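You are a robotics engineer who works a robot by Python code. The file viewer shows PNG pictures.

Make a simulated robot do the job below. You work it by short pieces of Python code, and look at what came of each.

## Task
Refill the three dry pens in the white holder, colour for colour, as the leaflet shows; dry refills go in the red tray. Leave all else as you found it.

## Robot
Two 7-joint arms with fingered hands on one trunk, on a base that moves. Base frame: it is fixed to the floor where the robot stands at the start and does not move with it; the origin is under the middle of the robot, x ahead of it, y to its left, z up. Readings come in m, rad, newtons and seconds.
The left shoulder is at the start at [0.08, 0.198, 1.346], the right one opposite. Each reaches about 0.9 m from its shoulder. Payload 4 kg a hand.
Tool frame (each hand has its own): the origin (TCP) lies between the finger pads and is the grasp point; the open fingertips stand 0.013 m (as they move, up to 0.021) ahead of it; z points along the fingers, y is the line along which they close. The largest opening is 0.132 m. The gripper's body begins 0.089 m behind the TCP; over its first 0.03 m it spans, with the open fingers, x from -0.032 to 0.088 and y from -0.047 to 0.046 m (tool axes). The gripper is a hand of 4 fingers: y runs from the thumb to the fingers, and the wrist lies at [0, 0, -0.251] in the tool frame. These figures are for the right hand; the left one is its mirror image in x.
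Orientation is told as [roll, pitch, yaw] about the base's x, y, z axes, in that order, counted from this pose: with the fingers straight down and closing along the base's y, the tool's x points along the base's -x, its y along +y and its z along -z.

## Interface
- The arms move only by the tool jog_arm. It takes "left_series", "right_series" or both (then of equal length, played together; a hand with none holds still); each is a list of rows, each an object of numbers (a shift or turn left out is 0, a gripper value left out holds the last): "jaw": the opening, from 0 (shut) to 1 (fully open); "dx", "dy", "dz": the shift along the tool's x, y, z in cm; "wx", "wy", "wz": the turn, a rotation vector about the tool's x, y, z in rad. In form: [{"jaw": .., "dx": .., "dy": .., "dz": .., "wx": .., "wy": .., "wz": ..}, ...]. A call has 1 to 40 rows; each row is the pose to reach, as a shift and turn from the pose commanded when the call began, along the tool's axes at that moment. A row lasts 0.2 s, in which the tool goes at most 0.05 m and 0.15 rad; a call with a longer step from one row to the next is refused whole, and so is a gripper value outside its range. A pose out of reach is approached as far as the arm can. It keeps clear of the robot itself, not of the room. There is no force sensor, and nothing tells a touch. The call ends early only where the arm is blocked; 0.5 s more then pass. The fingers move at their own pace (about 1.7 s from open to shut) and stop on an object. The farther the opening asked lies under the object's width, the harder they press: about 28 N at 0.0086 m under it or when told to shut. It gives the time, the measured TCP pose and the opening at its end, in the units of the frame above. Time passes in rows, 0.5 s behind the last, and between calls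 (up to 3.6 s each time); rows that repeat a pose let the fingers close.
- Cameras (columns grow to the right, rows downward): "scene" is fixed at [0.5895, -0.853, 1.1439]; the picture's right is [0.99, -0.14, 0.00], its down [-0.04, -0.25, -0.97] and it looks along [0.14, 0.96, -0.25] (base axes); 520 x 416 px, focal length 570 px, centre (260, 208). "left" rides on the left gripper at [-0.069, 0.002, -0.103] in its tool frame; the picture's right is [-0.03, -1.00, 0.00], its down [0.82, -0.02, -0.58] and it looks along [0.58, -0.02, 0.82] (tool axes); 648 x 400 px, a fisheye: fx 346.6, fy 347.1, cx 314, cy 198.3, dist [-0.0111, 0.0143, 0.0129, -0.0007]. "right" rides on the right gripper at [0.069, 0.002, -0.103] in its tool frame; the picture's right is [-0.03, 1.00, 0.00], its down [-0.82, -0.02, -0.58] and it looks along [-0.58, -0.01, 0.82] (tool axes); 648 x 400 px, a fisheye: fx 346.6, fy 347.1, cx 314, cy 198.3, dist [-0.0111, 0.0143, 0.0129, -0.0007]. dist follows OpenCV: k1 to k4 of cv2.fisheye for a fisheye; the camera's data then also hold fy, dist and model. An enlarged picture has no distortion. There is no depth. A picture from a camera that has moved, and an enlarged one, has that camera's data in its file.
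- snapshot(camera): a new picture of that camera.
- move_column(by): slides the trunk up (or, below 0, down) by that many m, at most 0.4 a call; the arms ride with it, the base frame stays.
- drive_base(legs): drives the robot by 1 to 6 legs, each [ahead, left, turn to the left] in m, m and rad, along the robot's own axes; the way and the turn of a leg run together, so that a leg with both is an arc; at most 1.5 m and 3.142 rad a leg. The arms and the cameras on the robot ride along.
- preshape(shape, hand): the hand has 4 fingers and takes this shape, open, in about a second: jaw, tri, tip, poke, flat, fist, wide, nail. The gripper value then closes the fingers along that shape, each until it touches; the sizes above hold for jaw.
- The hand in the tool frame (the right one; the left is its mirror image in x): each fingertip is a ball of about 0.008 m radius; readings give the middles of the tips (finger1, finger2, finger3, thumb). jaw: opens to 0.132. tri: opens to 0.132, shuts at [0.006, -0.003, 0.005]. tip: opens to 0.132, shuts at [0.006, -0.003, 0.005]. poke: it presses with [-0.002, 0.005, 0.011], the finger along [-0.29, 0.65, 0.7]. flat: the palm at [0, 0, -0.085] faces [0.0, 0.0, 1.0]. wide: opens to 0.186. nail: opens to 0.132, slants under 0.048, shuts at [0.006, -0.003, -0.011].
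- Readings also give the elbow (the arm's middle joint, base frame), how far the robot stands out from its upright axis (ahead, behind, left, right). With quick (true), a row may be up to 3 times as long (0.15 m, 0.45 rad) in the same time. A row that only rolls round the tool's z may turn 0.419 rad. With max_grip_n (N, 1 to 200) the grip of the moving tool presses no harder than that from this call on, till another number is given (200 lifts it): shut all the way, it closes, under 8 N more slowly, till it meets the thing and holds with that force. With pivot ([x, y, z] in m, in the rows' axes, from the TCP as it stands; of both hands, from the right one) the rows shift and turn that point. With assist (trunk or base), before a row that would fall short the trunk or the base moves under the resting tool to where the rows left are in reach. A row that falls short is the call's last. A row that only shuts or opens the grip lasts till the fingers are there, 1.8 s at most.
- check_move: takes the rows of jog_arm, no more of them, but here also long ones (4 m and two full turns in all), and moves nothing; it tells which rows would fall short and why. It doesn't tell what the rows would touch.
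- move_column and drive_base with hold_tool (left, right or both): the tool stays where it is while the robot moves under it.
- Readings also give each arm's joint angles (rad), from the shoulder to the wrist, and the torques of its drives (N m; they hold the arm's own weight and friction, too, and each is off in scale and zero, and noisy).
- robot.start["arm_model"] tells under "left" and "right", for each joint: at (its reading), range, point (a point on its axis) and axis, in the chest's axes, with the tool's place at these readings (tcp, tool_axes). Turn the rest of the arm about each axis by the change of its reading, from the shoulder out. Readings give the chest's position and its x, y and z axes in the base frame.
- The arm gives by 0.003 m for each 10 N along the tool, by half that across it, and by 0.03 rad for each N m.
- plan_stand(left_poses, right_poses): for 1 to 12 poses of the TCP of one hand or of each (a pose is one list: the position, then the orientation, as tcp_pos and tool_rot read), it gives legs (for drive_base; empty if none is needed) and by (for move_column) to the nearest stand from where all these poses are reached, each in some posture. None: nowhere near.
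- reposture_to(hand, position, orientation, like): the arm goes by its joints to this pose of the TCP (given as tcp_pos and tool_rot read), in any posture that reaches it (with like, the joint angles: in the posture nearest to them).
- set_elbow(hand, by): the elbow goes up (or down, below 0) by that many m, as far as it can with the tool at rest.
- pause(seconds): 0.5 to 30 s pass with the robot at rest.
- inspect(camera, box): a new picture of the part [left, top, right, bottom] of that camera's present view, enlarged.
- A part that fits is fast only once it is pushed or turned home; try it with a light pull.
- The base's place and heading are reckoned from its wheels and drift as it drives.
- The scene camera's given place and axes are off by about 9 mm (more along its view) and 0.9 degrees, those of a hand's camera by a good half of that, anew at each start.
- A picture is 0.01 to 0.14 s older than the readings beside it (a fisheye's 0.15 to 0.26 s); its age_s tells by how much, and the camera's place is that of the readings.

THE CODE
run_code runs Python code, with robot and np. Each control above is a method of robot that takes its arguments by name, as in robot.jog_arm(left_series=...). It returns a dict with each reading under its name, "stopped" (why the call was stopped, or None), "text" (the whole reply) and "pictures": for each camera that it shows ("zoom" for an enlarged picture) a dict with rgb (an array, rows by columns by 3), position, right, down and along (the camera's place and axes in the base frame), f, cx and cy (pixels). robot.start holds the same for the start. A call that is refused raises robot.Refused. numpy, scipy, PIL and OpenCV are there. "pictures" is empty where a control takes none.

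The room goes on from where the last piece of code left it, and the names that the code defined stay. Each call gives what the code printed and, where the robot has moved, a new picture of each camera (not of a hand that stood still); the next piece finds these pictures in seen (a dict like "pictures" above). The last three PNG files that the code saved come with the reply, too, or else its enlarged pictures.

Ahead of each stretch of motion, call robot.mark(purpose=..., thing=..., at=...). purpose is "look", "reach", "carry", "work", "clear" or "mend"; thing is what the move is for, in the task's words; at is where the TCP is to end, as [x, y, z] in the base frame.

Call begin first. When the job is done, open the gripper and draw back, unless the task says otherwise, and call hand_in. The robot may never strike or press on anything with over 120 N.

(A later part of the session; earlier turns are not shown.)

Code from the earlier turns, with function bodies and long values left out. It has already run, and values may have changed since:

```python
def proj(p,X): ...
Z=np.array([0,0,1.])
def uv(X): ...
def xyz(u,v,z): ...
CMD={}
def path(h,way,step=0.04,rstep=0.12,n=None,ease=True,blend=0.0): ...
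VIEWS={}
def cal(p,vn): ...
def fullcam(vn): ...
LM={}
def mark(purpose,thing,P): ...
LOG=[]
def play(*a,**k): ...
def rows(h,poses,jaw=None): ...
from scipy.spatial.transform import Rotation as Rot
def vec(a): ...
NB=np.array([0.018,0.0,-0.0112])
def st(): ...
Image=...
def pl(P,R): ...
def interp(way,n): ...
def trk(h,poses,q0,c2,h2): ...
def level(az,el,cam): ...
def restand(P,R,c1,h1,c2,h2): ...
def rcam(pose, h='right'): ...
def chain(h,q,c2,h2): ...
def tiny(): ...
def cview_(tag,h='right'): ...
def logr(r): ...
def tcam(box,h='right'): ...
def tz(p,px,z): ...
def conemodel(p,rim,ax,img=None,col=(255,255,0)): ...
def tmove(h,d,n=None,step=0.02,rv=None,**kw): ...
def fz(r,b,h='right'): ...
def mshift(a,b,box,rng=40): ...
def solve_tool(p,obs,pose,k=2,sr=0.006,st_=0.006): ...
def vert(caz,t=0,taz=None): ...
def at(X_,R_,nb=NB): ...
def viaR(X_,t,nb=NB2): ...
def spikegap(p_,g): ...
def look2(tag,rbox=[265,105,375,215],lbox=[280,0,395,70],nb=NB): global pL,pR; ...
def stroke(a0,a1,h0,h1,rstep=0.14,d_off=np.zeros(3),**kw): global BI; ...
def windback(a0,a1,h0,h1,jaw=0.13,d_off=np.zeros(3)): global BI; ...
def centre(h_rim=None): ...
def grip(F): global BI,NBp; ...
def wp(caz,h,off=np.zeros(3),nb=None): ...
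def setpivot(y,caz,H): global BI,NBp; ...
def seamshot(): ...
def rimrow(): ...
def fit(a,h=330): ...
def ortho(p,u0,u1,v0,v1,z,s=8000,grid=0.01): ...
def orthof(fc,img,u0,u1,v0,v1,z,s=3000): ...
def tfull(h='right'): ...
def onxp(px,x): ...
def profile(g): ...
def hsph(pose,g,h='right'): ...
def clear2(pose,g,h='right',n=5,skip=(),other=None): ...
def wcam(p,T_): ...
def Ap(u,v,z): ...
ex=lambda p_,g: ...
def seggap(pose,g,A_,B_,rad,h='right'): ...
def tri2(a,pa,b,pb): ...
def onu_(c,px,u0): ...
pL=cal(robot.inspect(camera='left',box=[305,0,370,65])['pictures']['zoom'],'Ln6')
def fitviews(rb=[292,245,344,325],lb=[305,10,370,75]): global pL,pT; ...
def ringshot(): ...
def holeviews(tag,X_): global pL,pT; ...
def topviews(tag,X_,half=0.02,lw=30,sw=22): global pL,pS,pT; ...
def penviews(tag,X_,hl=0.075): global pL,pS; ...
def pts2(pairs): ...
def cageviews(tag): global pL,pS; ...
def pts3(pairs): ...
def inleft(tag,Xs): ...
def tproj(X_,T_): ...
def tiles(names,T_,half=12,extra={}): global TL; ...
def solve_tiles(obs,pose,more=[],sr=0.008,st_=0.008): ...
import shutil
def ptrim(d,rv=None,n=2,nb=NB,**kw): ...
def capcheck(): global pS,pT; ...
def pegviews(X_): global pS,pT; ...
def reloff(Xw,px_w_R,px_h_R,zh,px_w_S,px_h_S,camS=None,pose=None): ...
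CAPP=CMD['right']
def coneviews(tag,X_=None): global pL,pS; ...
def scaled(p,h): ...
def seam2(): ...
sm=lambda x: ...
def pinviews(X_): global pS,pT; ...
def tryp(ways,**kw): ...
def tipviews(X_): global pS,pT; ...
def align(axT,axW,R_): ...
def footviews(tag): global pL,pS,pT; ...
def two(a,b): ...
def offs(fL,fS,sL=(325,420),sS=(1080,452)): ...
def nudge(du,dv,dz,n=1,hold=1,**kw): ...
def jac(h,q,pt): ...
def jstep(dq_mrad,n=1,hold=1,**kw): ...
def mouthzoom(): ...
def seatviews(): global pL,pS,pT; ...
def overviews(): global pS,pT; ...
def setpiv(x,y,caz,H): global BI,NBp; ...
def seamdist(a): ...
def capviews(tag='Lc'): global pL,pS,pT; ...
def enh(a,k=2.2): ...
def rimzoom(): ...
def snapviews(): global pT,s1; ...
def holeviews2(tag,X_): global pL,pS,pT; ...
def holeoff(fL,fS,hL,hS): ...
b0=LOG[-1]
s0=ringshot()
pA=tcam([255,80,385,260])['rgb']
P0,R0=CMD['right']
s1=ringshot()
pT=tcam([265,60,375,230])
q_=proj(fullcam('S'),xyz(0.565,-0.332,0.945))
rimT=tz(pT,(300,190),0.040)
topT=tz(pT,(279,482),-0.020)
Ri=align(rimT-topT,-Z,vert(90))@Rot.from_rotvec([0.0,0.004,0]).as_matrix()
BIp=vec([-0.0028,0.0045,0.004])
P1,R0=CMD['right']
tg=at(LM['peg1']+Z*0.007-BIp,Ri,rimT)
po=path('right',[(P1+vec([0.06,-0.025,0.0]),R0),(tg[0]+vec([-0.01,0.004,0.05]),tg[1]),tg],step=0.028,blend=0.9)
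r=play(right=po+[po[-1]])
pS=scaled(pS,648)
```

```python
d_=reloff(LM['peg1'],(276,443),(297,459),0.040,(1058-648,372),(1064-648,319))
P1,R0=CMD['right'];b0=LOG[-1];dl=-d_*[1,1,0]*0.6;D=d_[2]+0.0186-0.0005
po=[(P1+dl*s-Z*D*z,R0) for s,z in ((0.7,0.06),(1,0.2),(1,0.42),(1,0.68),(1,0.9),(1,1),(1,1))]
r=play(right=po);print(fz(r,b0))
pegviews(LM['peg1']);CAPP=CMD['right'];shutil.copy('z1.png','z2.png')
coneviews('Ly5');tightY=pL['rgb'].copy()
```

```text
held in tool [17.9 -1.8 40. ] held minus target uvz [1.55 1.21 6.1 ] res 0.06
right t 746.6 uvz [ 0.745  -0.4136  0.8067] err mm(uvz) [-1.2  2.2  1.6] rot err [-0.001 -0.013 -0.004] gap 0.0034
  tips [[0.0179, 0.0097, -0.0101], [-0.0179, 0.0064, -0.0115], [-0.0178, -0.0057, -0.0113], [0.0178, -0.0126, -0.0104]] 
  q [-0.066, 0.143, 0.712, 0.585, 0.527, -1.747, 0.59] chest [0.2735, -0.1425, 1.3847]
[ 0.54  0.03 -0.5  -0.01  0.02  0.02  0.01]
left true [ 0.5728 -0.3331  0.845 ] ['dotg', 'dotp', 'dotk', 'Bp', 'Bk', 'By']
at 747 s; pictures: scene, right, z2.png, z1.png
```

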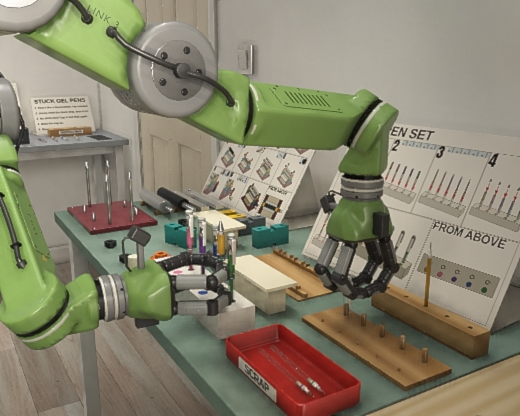

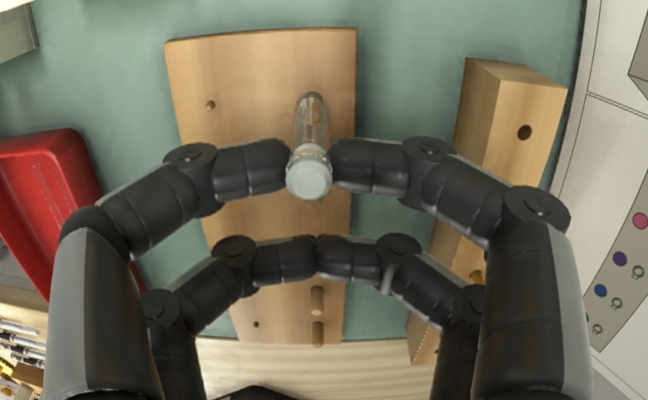

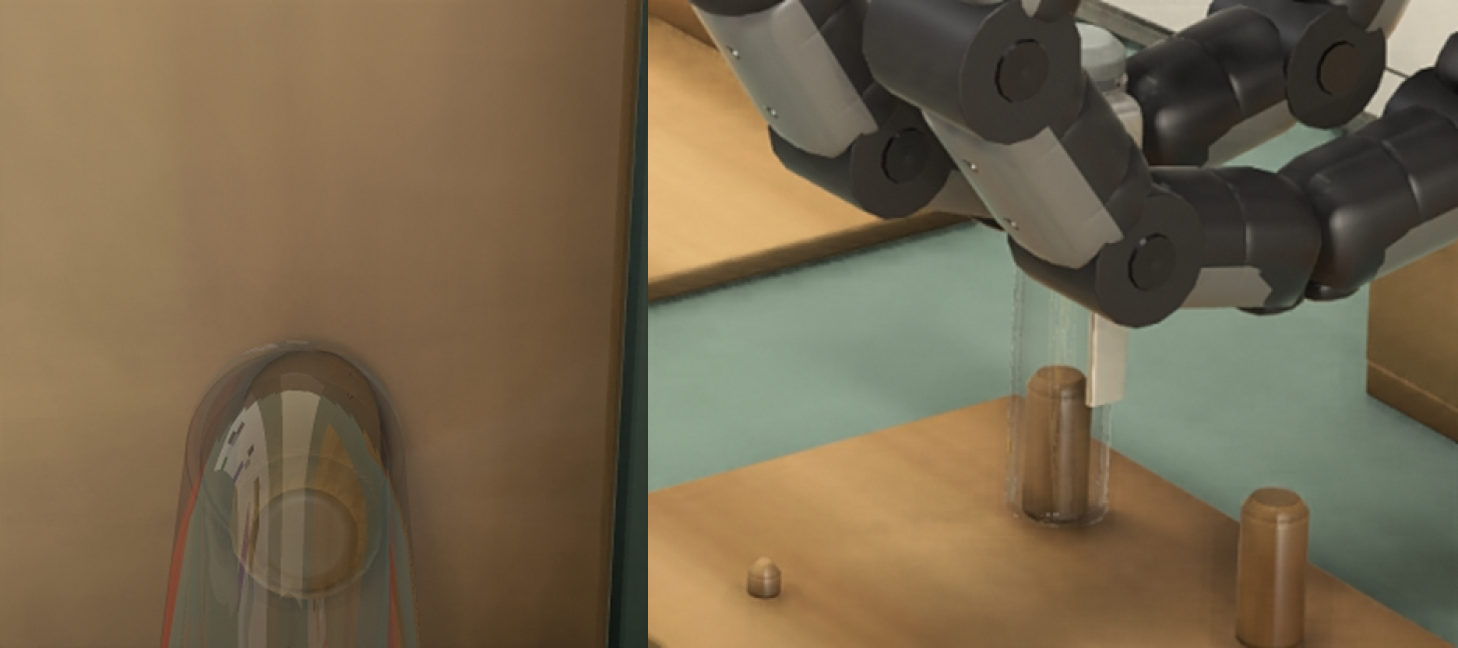

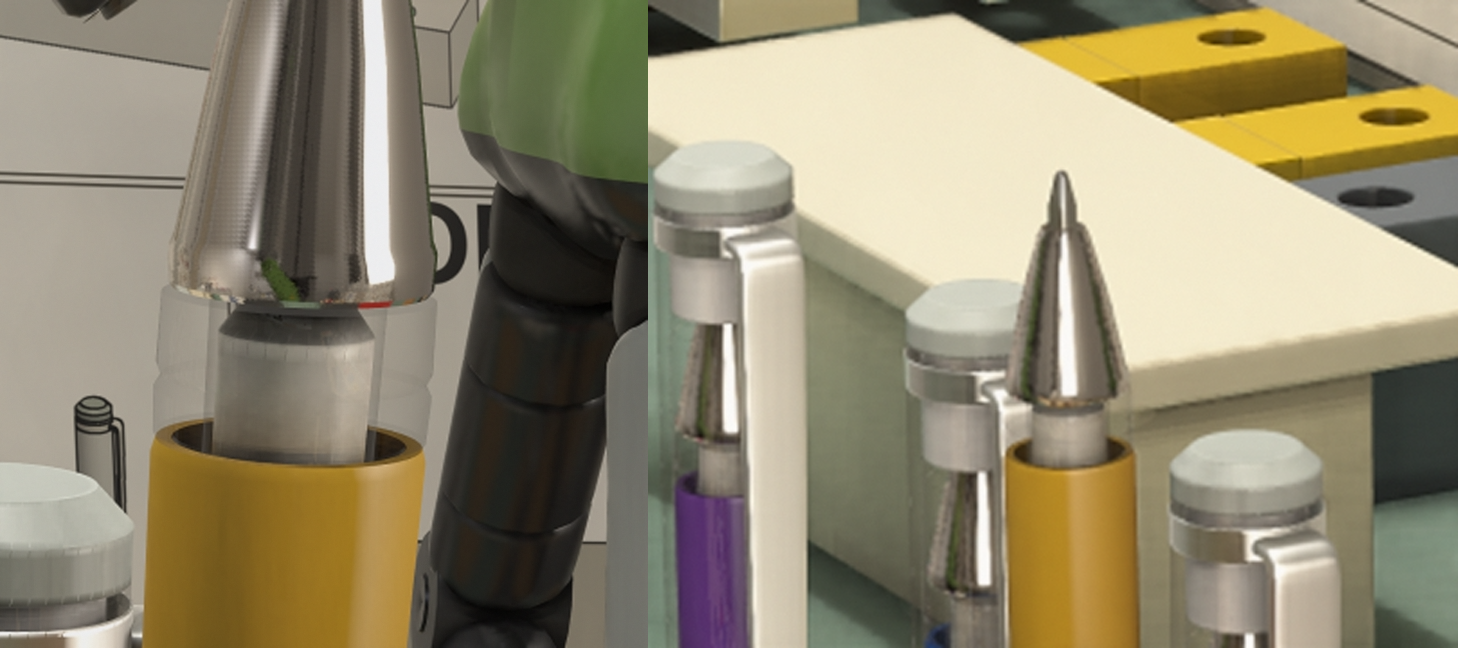

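```python
Xr,e=two((304,288),(1067,389));print(uv(Xr),e);Xsl,e=two((289,442),(1070,452));print(uv(Xsl),e)
CBt=Xr*[1,1,0]+Z*(Xr[2]-0.0003);BI=vec([-0.0020,0.0046,0.0013]);NBp=NB+np.array([0,-0.0008,0]);LFY=(VIEWS['Ly5']['fit'],6,'left')
P1,R0=CMD['right']
mark('clear','yellow cap',P1+Z*0.03)
r=play(right=[CMD['right']],rjaw=0.14,quiet=True)
tg=wp(-12,9.8)
way=[(P1+Z*0.035,R0),at(xyz(0.69,-0.375,0.935)-BI,vert(62)),at(CBt+Z*0.045-BI+vec([0.012,-0.004,0]),vert(-2)),wp(-12,30),tg]
po=path('right',way,step=0.035,rstep=0.135,blend=0.5)
c2,h2,q=st();Q,E=trk('right',po,q['right'],c2,h2);print(len(po),E.max(),Q[-1].round(2),robot.check_move(right_series=rows('right',po))['text'].split('\n')[0][:200])
mark('reach','yellow cone',tg[0])
r=play(right=po+[po[-1]]*2,rjaw=[0.15]*(len(po)-1)+[0.11])
look2('Ly6',lbox=[285,0,400,70]);centre()
```

```text
[ 0.5645 -0.333   0.9144] 0.64
[ 0.5648 -0.3329  0.9093] 0.68
19 2.023062100410342e-06 [-0.37 -1.    1.59  1.05  0.67 -2.02  2.8 ] every row is in reach
right t 752.8 uvz [ 0.5461 -0.3295  0.9117] err mm(uvz) [-2.6  5.1  0.3] rot err [-0.005 -0.008 -0.001] gap 0.0146
  tips [[0.0188, 0.0144, -0.0127], [-0.018, 0.0148, -0.0122], [-0.0183, -0.0141, -0.0118], [0.0183, -0.0156, -0.0104]] 
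  q [-0.391, -1.019, 1.616, 1.04, 0.654, -2.002, 2.81] chest [0.2727, -0.1441, 1.3856]
left true [ 0.5723 -0.3332  0.8453]
-0.002 [296. 283.]
-0.0178 [297. 437.]
at 753 s; pictures: scene, right, z1.png
```

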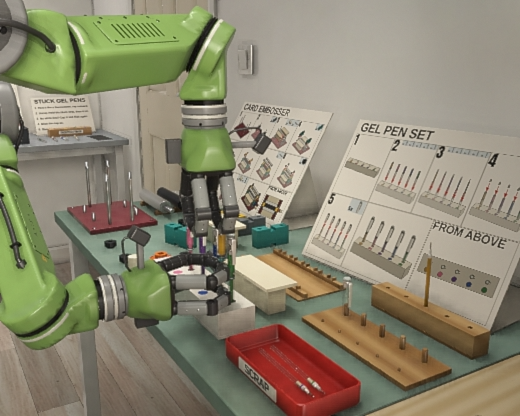

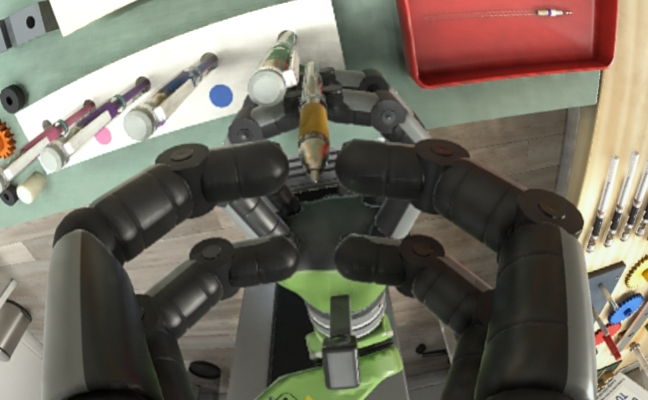

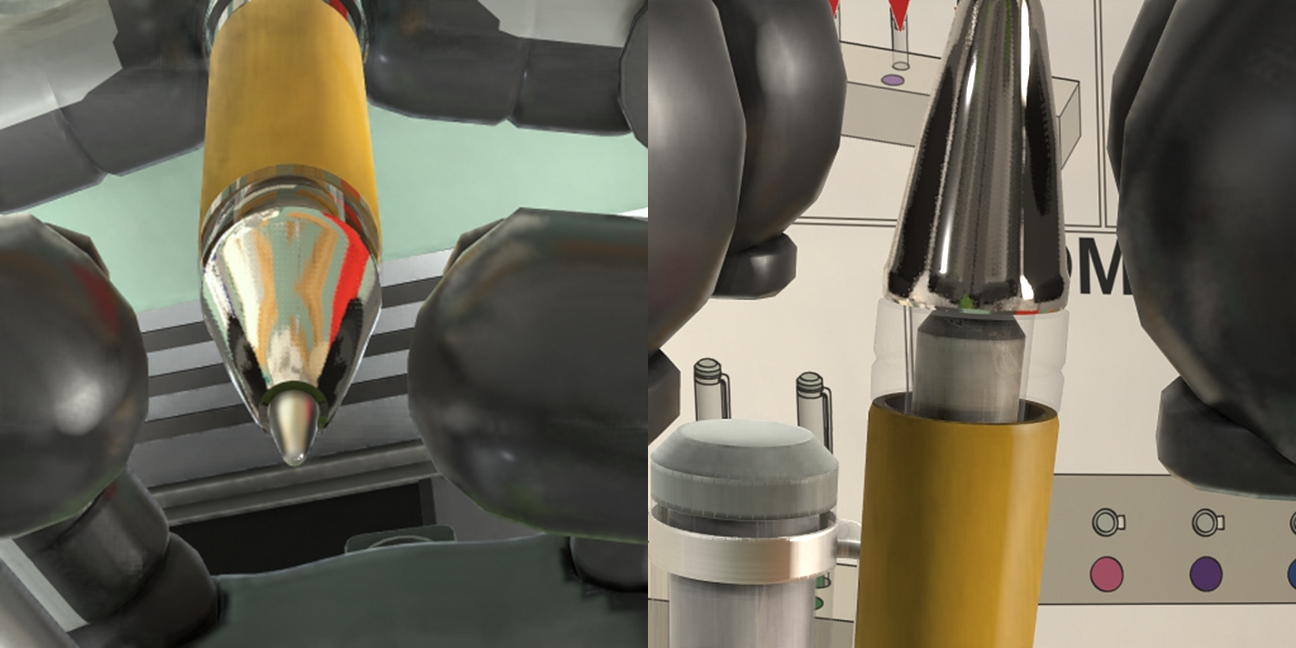

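```python
A0,B0=seam2()
mark('work','yellow cone',wp(330,10.5)[0])
t=grip(18);b0=LOG[-1];setpiv(0.018,(t[0,1]+t[3,1])/2,-12,9.8)
r=stroke(-12,180,9.8,9.7);print(fz(r,b0))
A2,B2=seam2();pR=tcam([265,105,375,215])
Image.fromarray(np.vstack([np.hstack([pR['rgb'],A0,A2]),np.hstack([pR['rgb']*0,B0,B2])])).save('z1.png')
```

```text
tips [[17.6, 9.7, -11.0], [-17.7, 6.1, -13.2], [-17.9, -4.8, -13.2], [17.9, -9.6, -10.9]]
right t 759.9 uvz [ 0.5822 -0.3339  0.9118] err mm(uvz) [-2.2  4.6  0.5] rot err [-0.004 -0.009 -0.002] gap 0.0005
  tips [[0.0176, 0.0097, -0.011], [-0.0177, 0.0061, -0.0132], [-0.0179, -0.0048, -0.0132], [0.0179, -0.0096, -0.0109]] 
  q [-0.337, -0.667, 1.216, 1.255, 0.806, -2.258, -0.442] chest [0.2729, -0.1439, 1.3856]
[ 0.64  1.23 -0.79 -0.87 -0.27 -0.48 -0.01]
at 760 s; pictures: scene, right, left, z1.png
```

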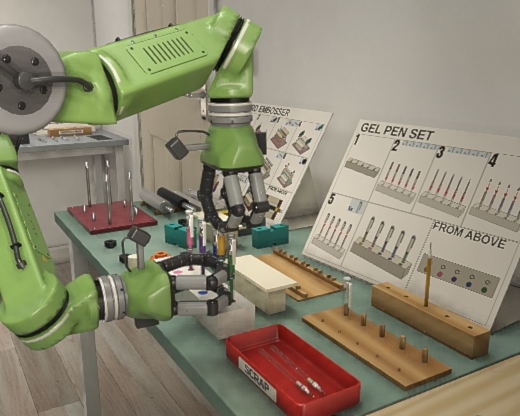

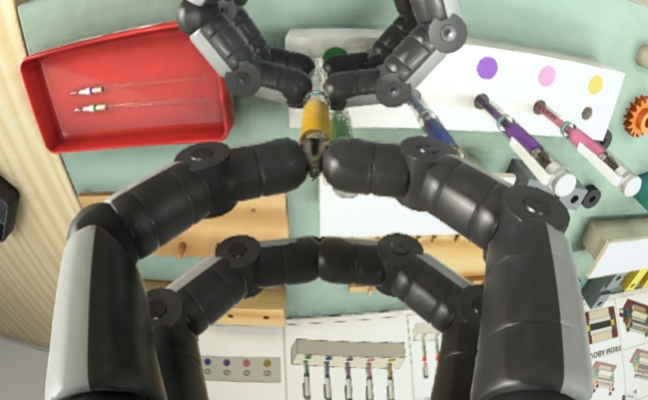

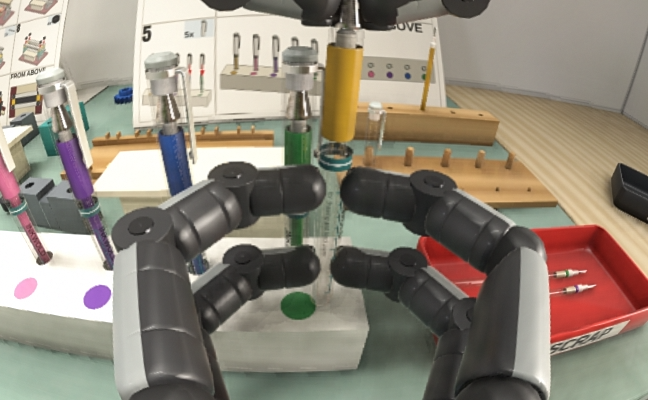

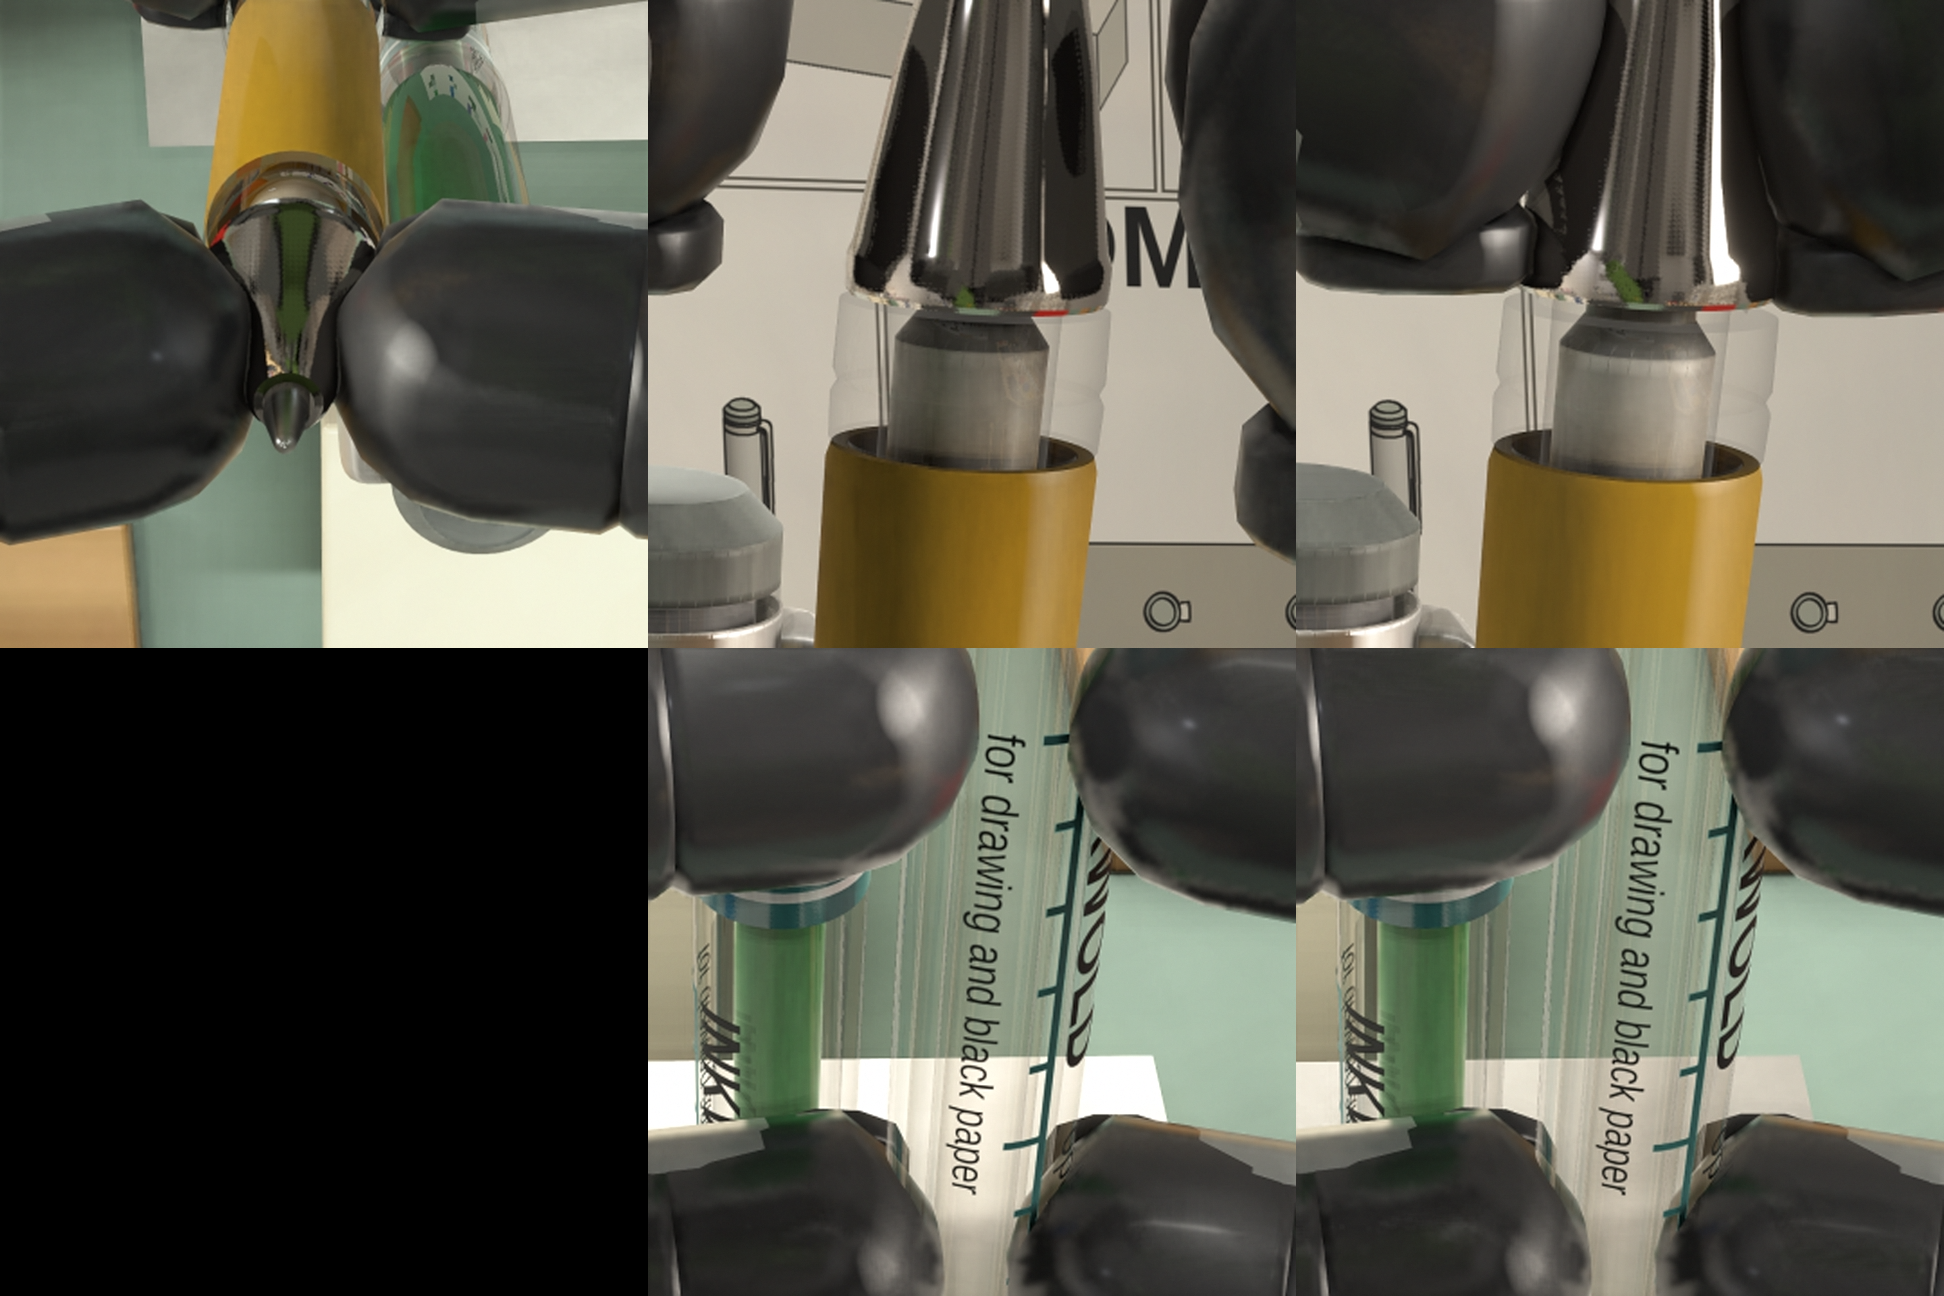

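```python
r=stroke(180,330,9.7,10.3,max_grip_n=12,quiet=True)
setpiv(0.018,-0.0007,330,10.3);want=vec([-0.0020,0.0046,0.0013])
r=windback(330,-12,10.3,11.0,d_off=BI-want)
look2('Ly7',lbox=[285,0,400,70])
```

```text
right t 771.2 uvz [ 0.5462 -0.3327  0.9128] err mm(uvz) [-2.6  1.8  0.2] rot err [-0.002 -0.012 -0.003] gap 0.0157
  tips [[0.018, 0.0164, -0.0104], [-0.0177, 0.0164, -0.0116], [-0.0181, -0.0175, -0.0108], [0.0182, -0.0175, -0.0114]] 
  q [-0.387, -1.061, 1.681, 0.995, 0.63, -1.962, 2.791] chest [0.2726, -0.1441, 1.3856]
left true [ 0.5724 -0.3332  0.8453]
at 771 s; pictures: scene, right, left, z1.png
```

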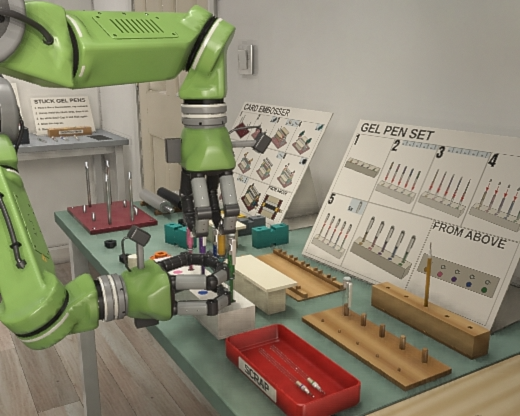

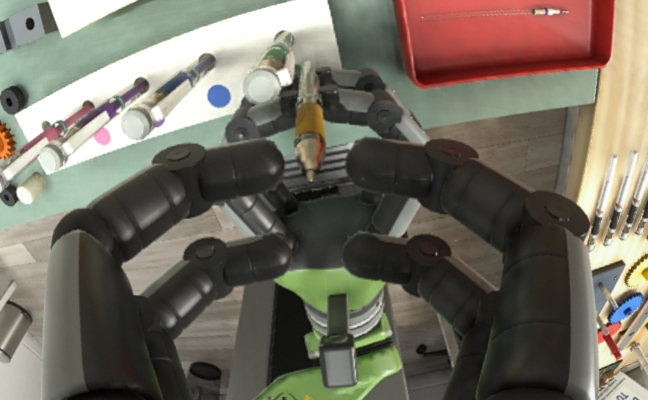

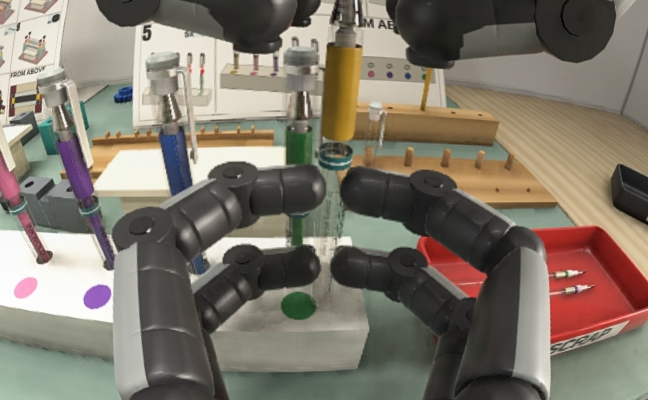

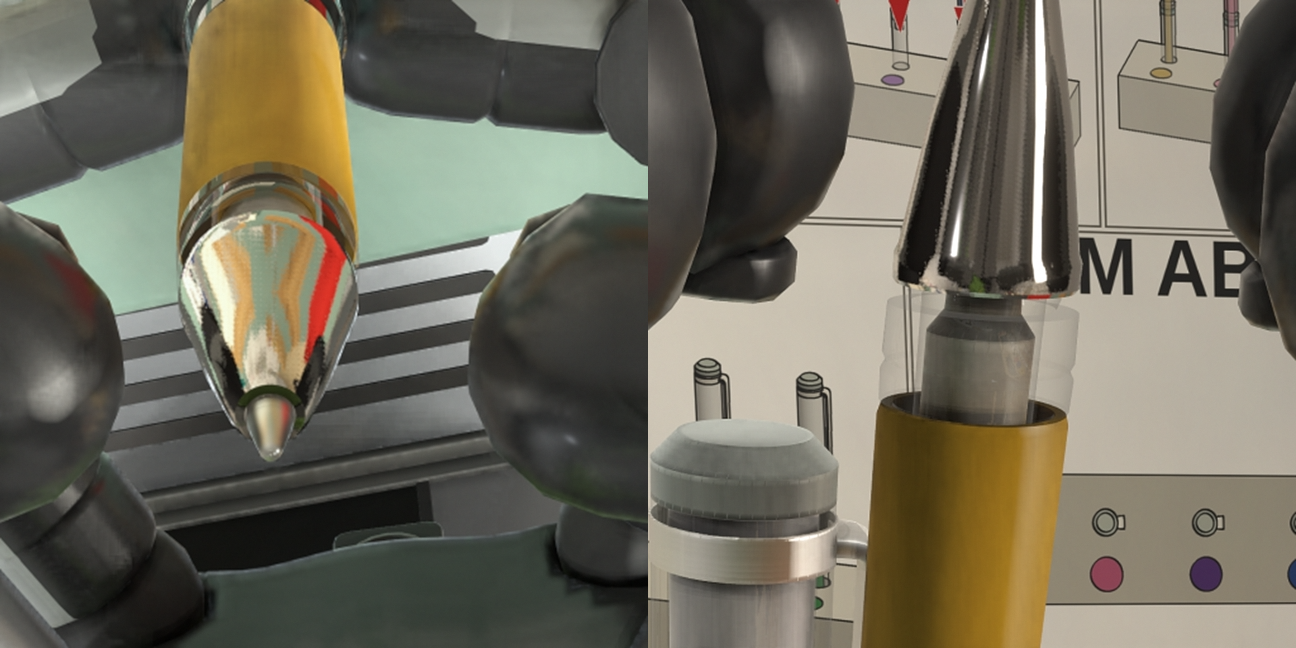

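```python
print(BI*1000,NBp*1000,NB*1000,CBt,uv(CBt))
P_,R_=CMD['right'];print(uv(P_), np.abs(wp(-12,11.0)[0]-P_).max())
look2('y2a',lbox=[285,0,400,70])
```

```text
[-3.5535  3.5402  1.3   ] [ 18.   -0.7 -11.2] [ 18.    0.  -11.2] [ 0.6475 -0.1017  0.9141] [ 0.5645 -0.333   0.9141]
[ 0.5488 -0.3345  0.9126] 1.3877787807814457e-17
left true [ 0.5724 -0.3333  0.8453]
at 771 s; pictures: z1.png
```

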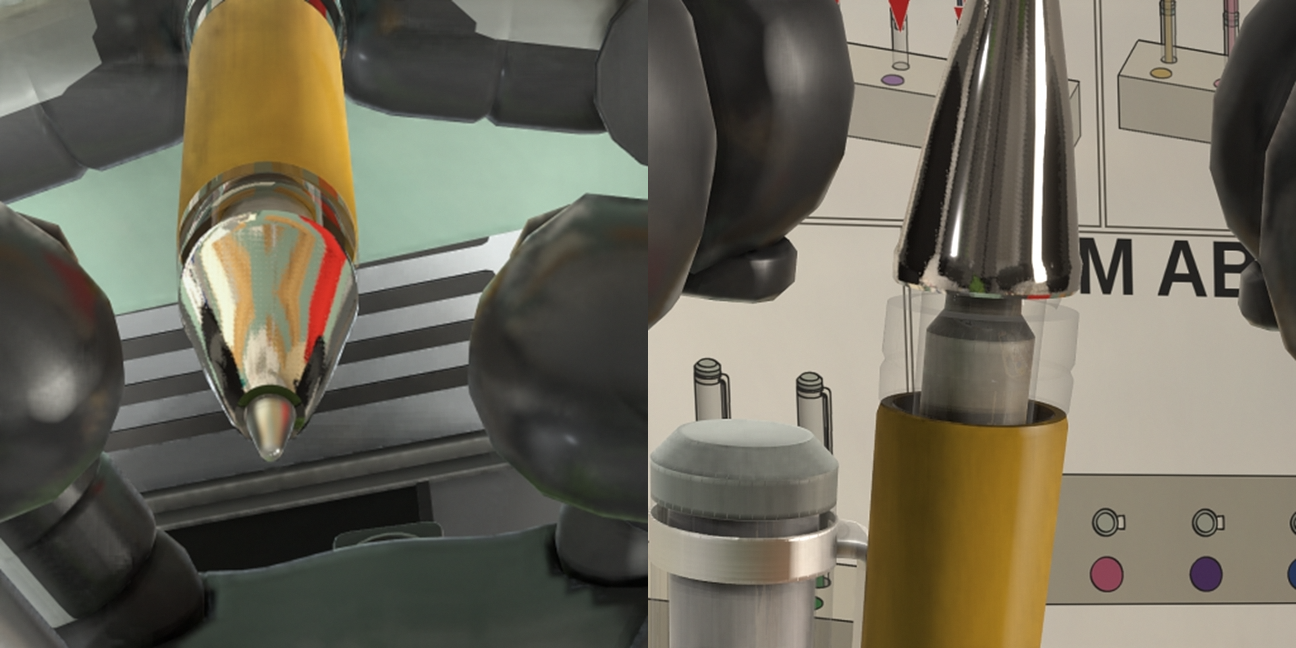

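```python
R_=CMD['right'][1]
BI=BI-R_@np.array([0,-0.0010,0])
tg=wp(-12,11.6)
mark('reach','cone of the yellow pen',tg[0])
play(right=[tg],quiet=True)
t=grip(10)
look2('y2b',lbox=[285,0,400,70])
```

```text
tips [[17.9, 8.0, -10.5], [-17.8, 5.8, -12.8], [-18.2, -6.0, -11.5], [18.1, -10.6, -9.1]]
left true [ 0.5724 -0.3333  0.8451]
at 774 s; pictures: scene, right, z1.png
```

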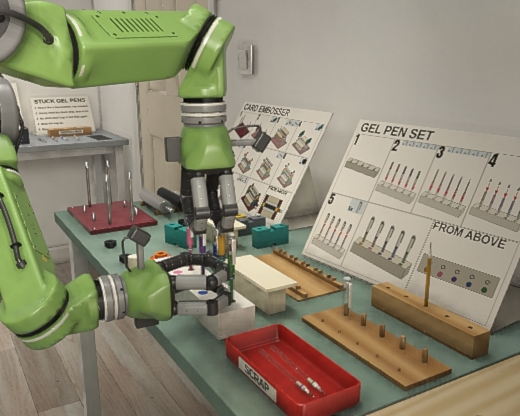

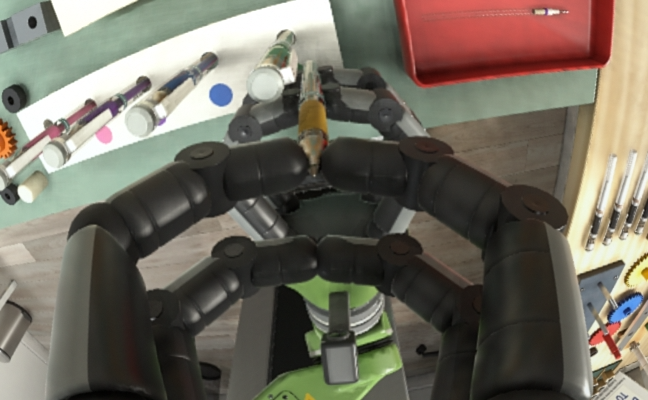

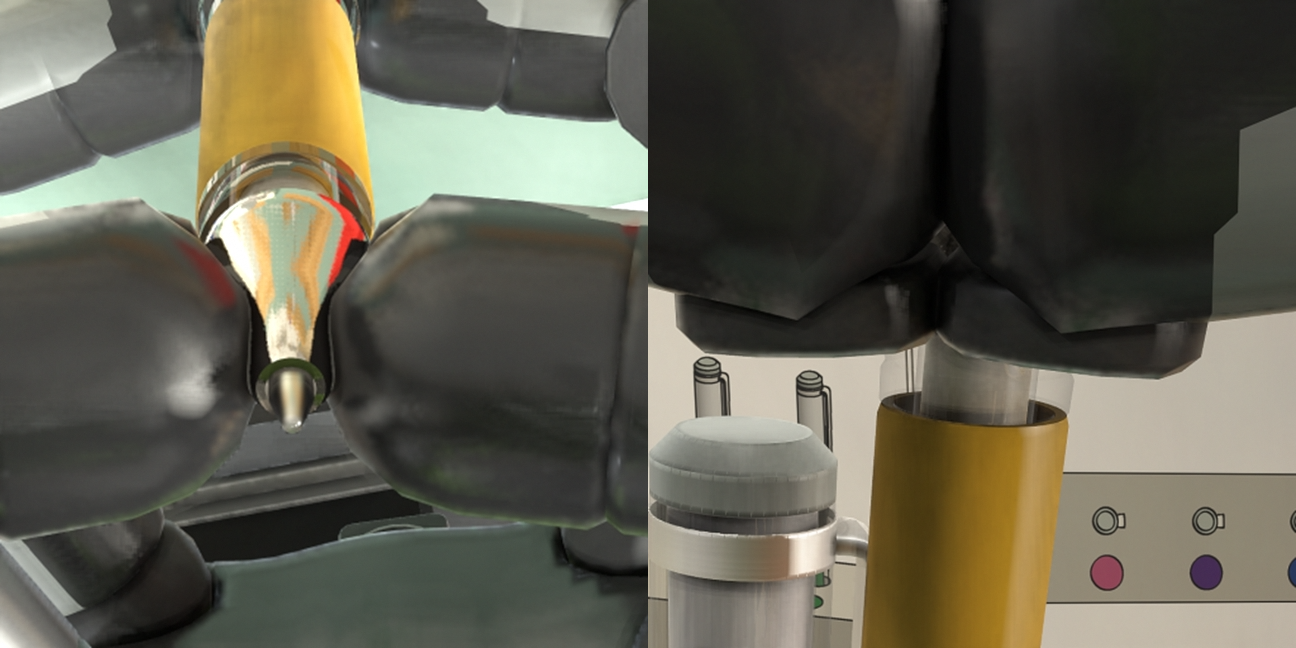

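```python
setpiv(0.018,-0.0013,-12,11.6)
mark('work','cone of the yellow pen',wp(330,12.4)[0])
r=stroke(-12,330,11.6,12.4)
print((np.array(r['right_fingertips'])*1000).round(1).tolist())
look2('y2c',lbox=[285,0,400,70])
a,b=seam2();Image.fromarray(np.hstack([a,b])).save('z2.png')
```

```text
right t 782.3 uvz [ 0.5536 -0.3173  0.9164] err mm(uvz) [-2.6  4.2  2.5] rot err [-0.    -0.012 -0.   ] gap 0.0004
  tips [[0.0179, 0.008, -0.0105], [-0.0178, 0.0058, -0.0128], [-0.0182, -0.006, -0.0115], [0.0188, -0.01, -0.0099]] 
  q [-0.419, -0.625, 1.004, 1.508, 0.902, -2.402, -2.396] chest [0.2728, -0.144, 1.3856]
right t 783.6 uvz [ 0.5472 -0.3256  0.916 ] err mm(uvz) [-3.5  2.5  2. ] rot err [ 0.002 -0.009 -0.006] gap 0.0004
  tips [[0.0177, 0.0073, -0.0097], [-0.0178, 0.0058, -0.0128], [-0.0182, -0.006, -0.0115], [0.0185, -0.0103, -0.0102]] 
  q [-0.405, -0.609, 0.93, 1.59, 0.937, -2.449, -2.857] chest [0.2728, -0.144, 1.3856]
[[17.7, 7.3, -9.7], [-17.8, 5.8, -12.8], [-18.2, -6.0, -11.5], [18.5, -10.3, -10.2]]
left true [ 0.5731 -0.3332  0.8448]
at 784 s; pictures: scene, right, left, z1.png, z2.png
```

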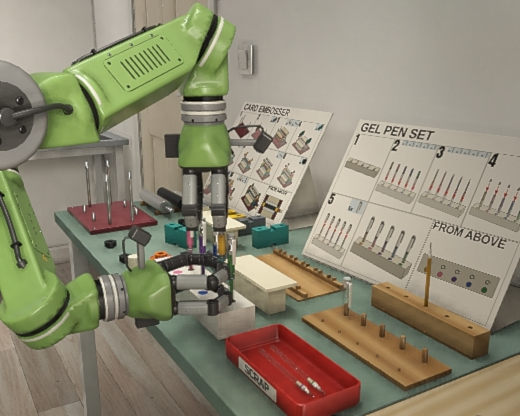

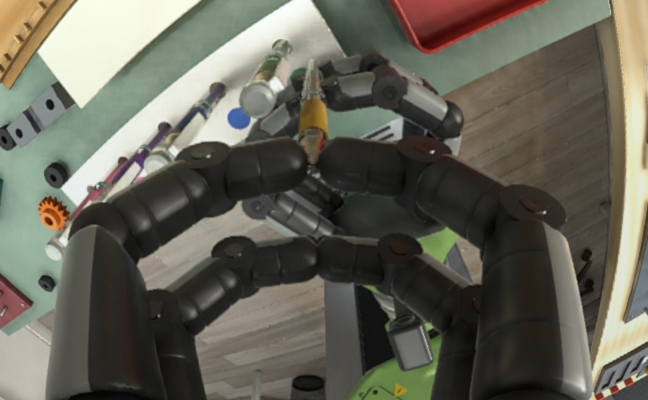

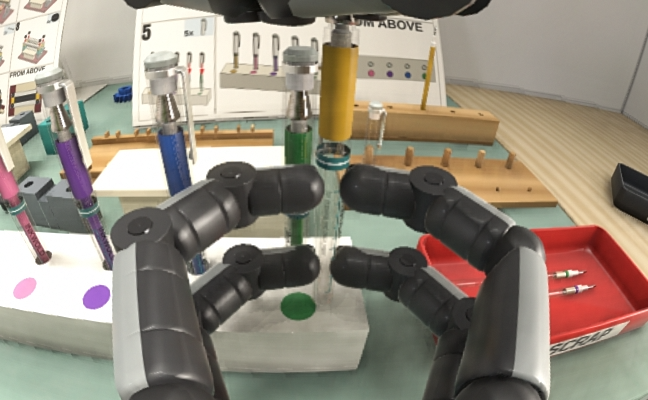

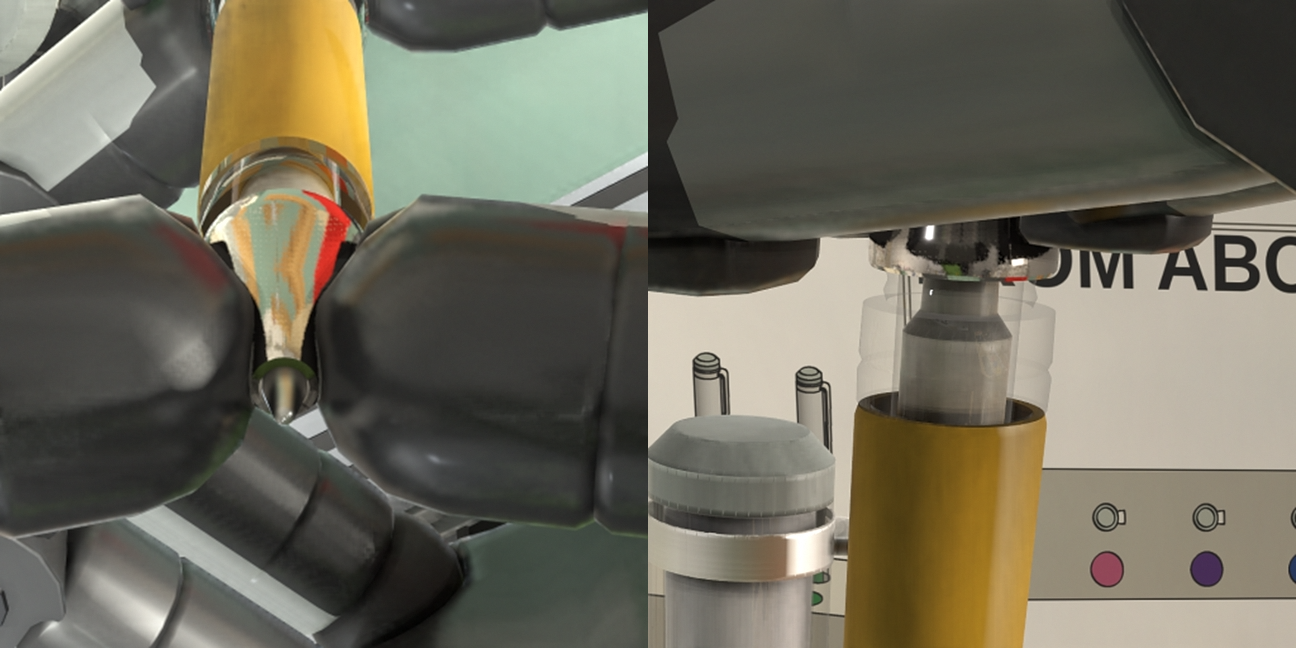

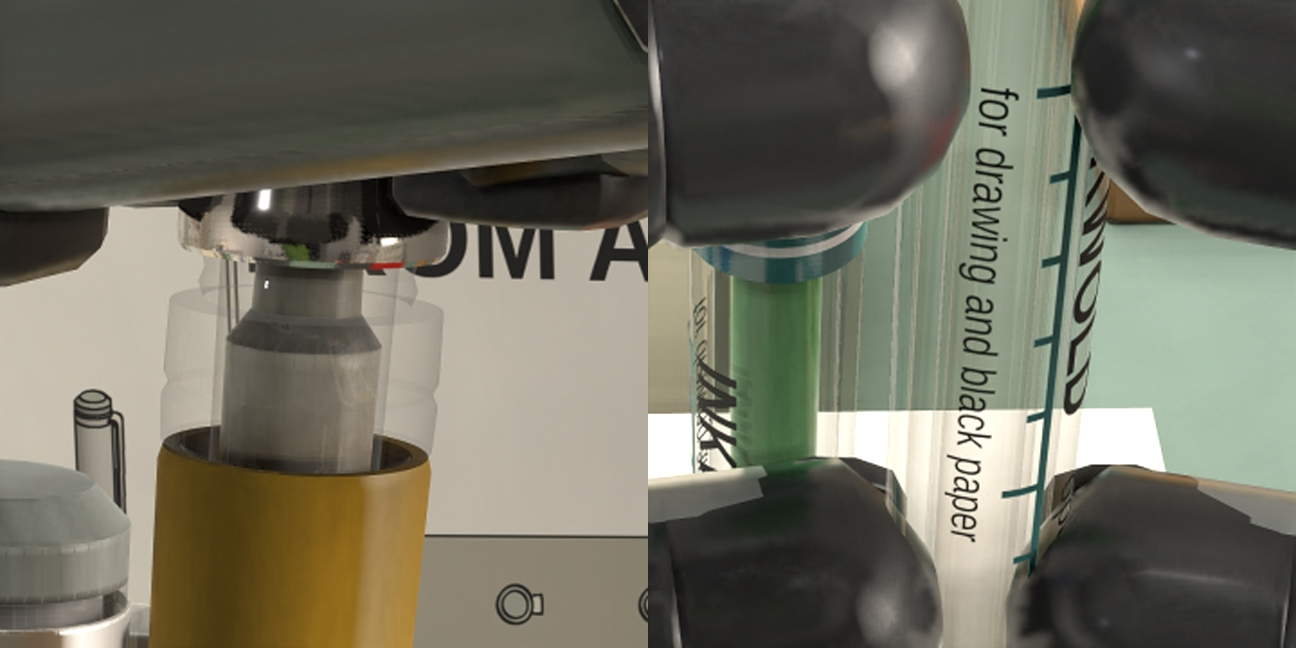

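```python
mark('reach','cone of the yellow pen',wp(-12,11.9)[0])
r=windback(330,-12,12.4,11.9)
look2('y2d',lbox=[285,0,400,70])
print(BI*1000)
```

```text
right t 790.2 uvz [ 0.5463 -0.3294  0.9137] err mm(uvz) [-2.7  4.1  0.2] rot err [-0.002 -0.005 -0.004] gap 0.0165
  tips [[0.018, 0.016, -0.0098], [-0.0174, 0.0157, -0.0115], [-0.0177, -0.0164, -0.0112], [0.0181, -0.0172, -0.0114]] 
  q [-0.391, -1.049, 1.681, 0.991, 0.644, -1.983, 2.806] chest [0.2727, -0.1441, 1.3851]
left true [ 0.5723 -0.3333  0.8453]
[-3.2864  1.9626  1.3   ]
at 790 s; pictures: scene, right, left, z1.png
```

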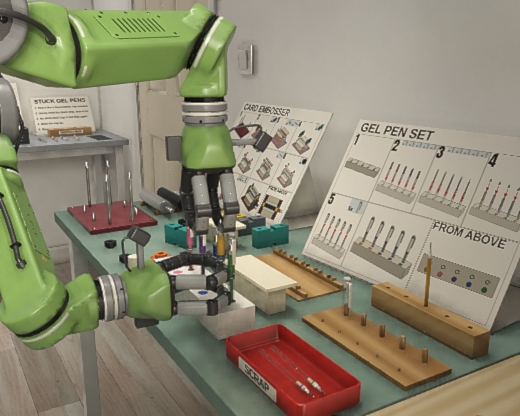

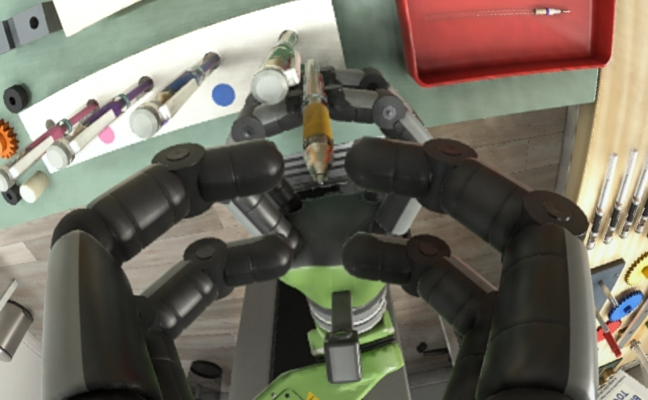

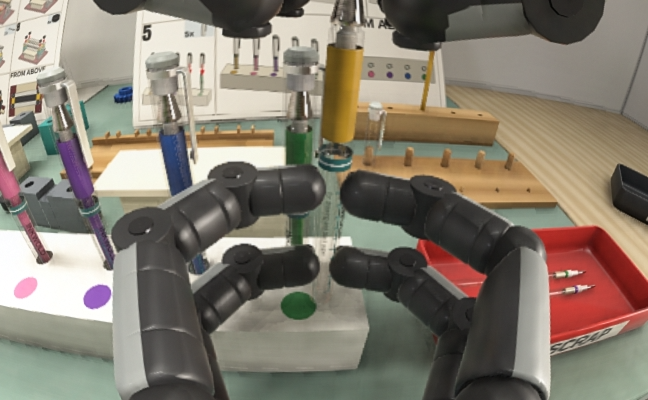

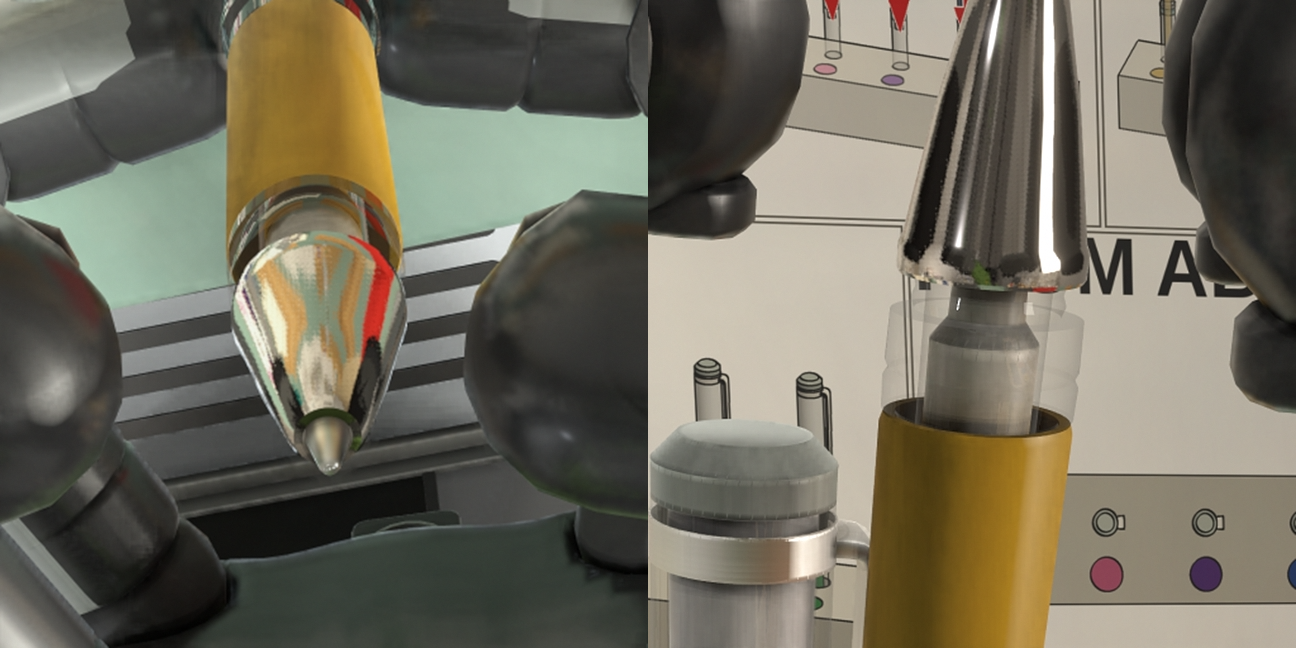

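```python
for z in(-0.0045,-0.003,-0.0023,-0.001): print(z,(tz(pR,(319,305),z)*1000).round(1),(tz(pR,(328,468),z-0.0157)*1000).round(1),'| y2a',(tz(pR,(268,274),z)*1000).round(1),(tz(pR,(271,456),z-0.0166)*1000).round(1))
cageviews('y2e')
```

```text
-0.0045 [18.   1.  -4.5] [ 17.8   1.2 -20.2] | y2a [19.9 -1.7 -4.5] [ 19.   -1.4 -21.1]
-0.003 [17.2  1.  -3. ] [ 16.8   1.2 -18.7] | y2a [19.1 -1.7 -3. ] [ 18.1  -1.4 -19.6]
-0.0023 [16.8  1.  -2.3] [ 16.3   1.3 -18. ] | y2a [18.7 -1.7 -2.3] [ 17.6  -1.5 -18.9]
-0.001 [16.1  1.  -1. ] [ 15.5   1.3 -16.7] | y2a [18.1 -1.7 -1. ] [ 16.8  -1.5 -17.6]
left true [ 0.5723 -0.3333  0.8453]
at 790 s; pictures: z1.png
```

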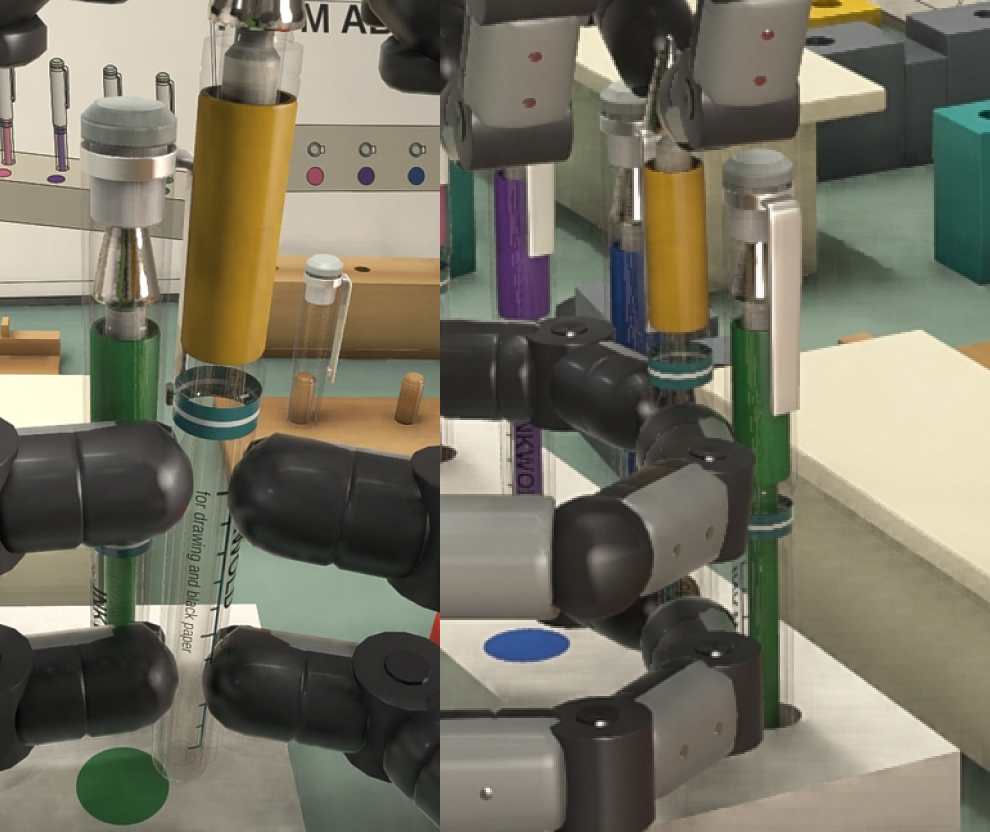

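```python
R_=CMD['right'][1]
BI=BI-R_@np.array([-0.0010,0.0016,0])
tg=wp(-12,10.6)
mark('reach','cone of the yellow pen',tg[0])
play(right=[tg,tg])
look2('y2f',lbox=[285,0,400,70])
```

```text
right t 790.6 uvz [ 0.5455 -0.3302  0.9117] err mm(uvz) [-2.2  4.7 -0.5] rot err [-0.002 -0.005 -0.004] gap 0.0165
  tips [[0.018, 0.016, -0.0098], [-0.0174, 0.0157, -0.0115], [-0.0177, -0.0164, -0.0112], [0.0181, -0.0172, -0.0114]] 
  q [-0.387, -1.056, 1.676, 0.998, 0.641, -1.977, 2.798] chest [0.2727, -0.1441, 1.3851]
left true [ 0.5724 -0.3333  0.8453]
at 791 s; pictures: scene, z1.png
```

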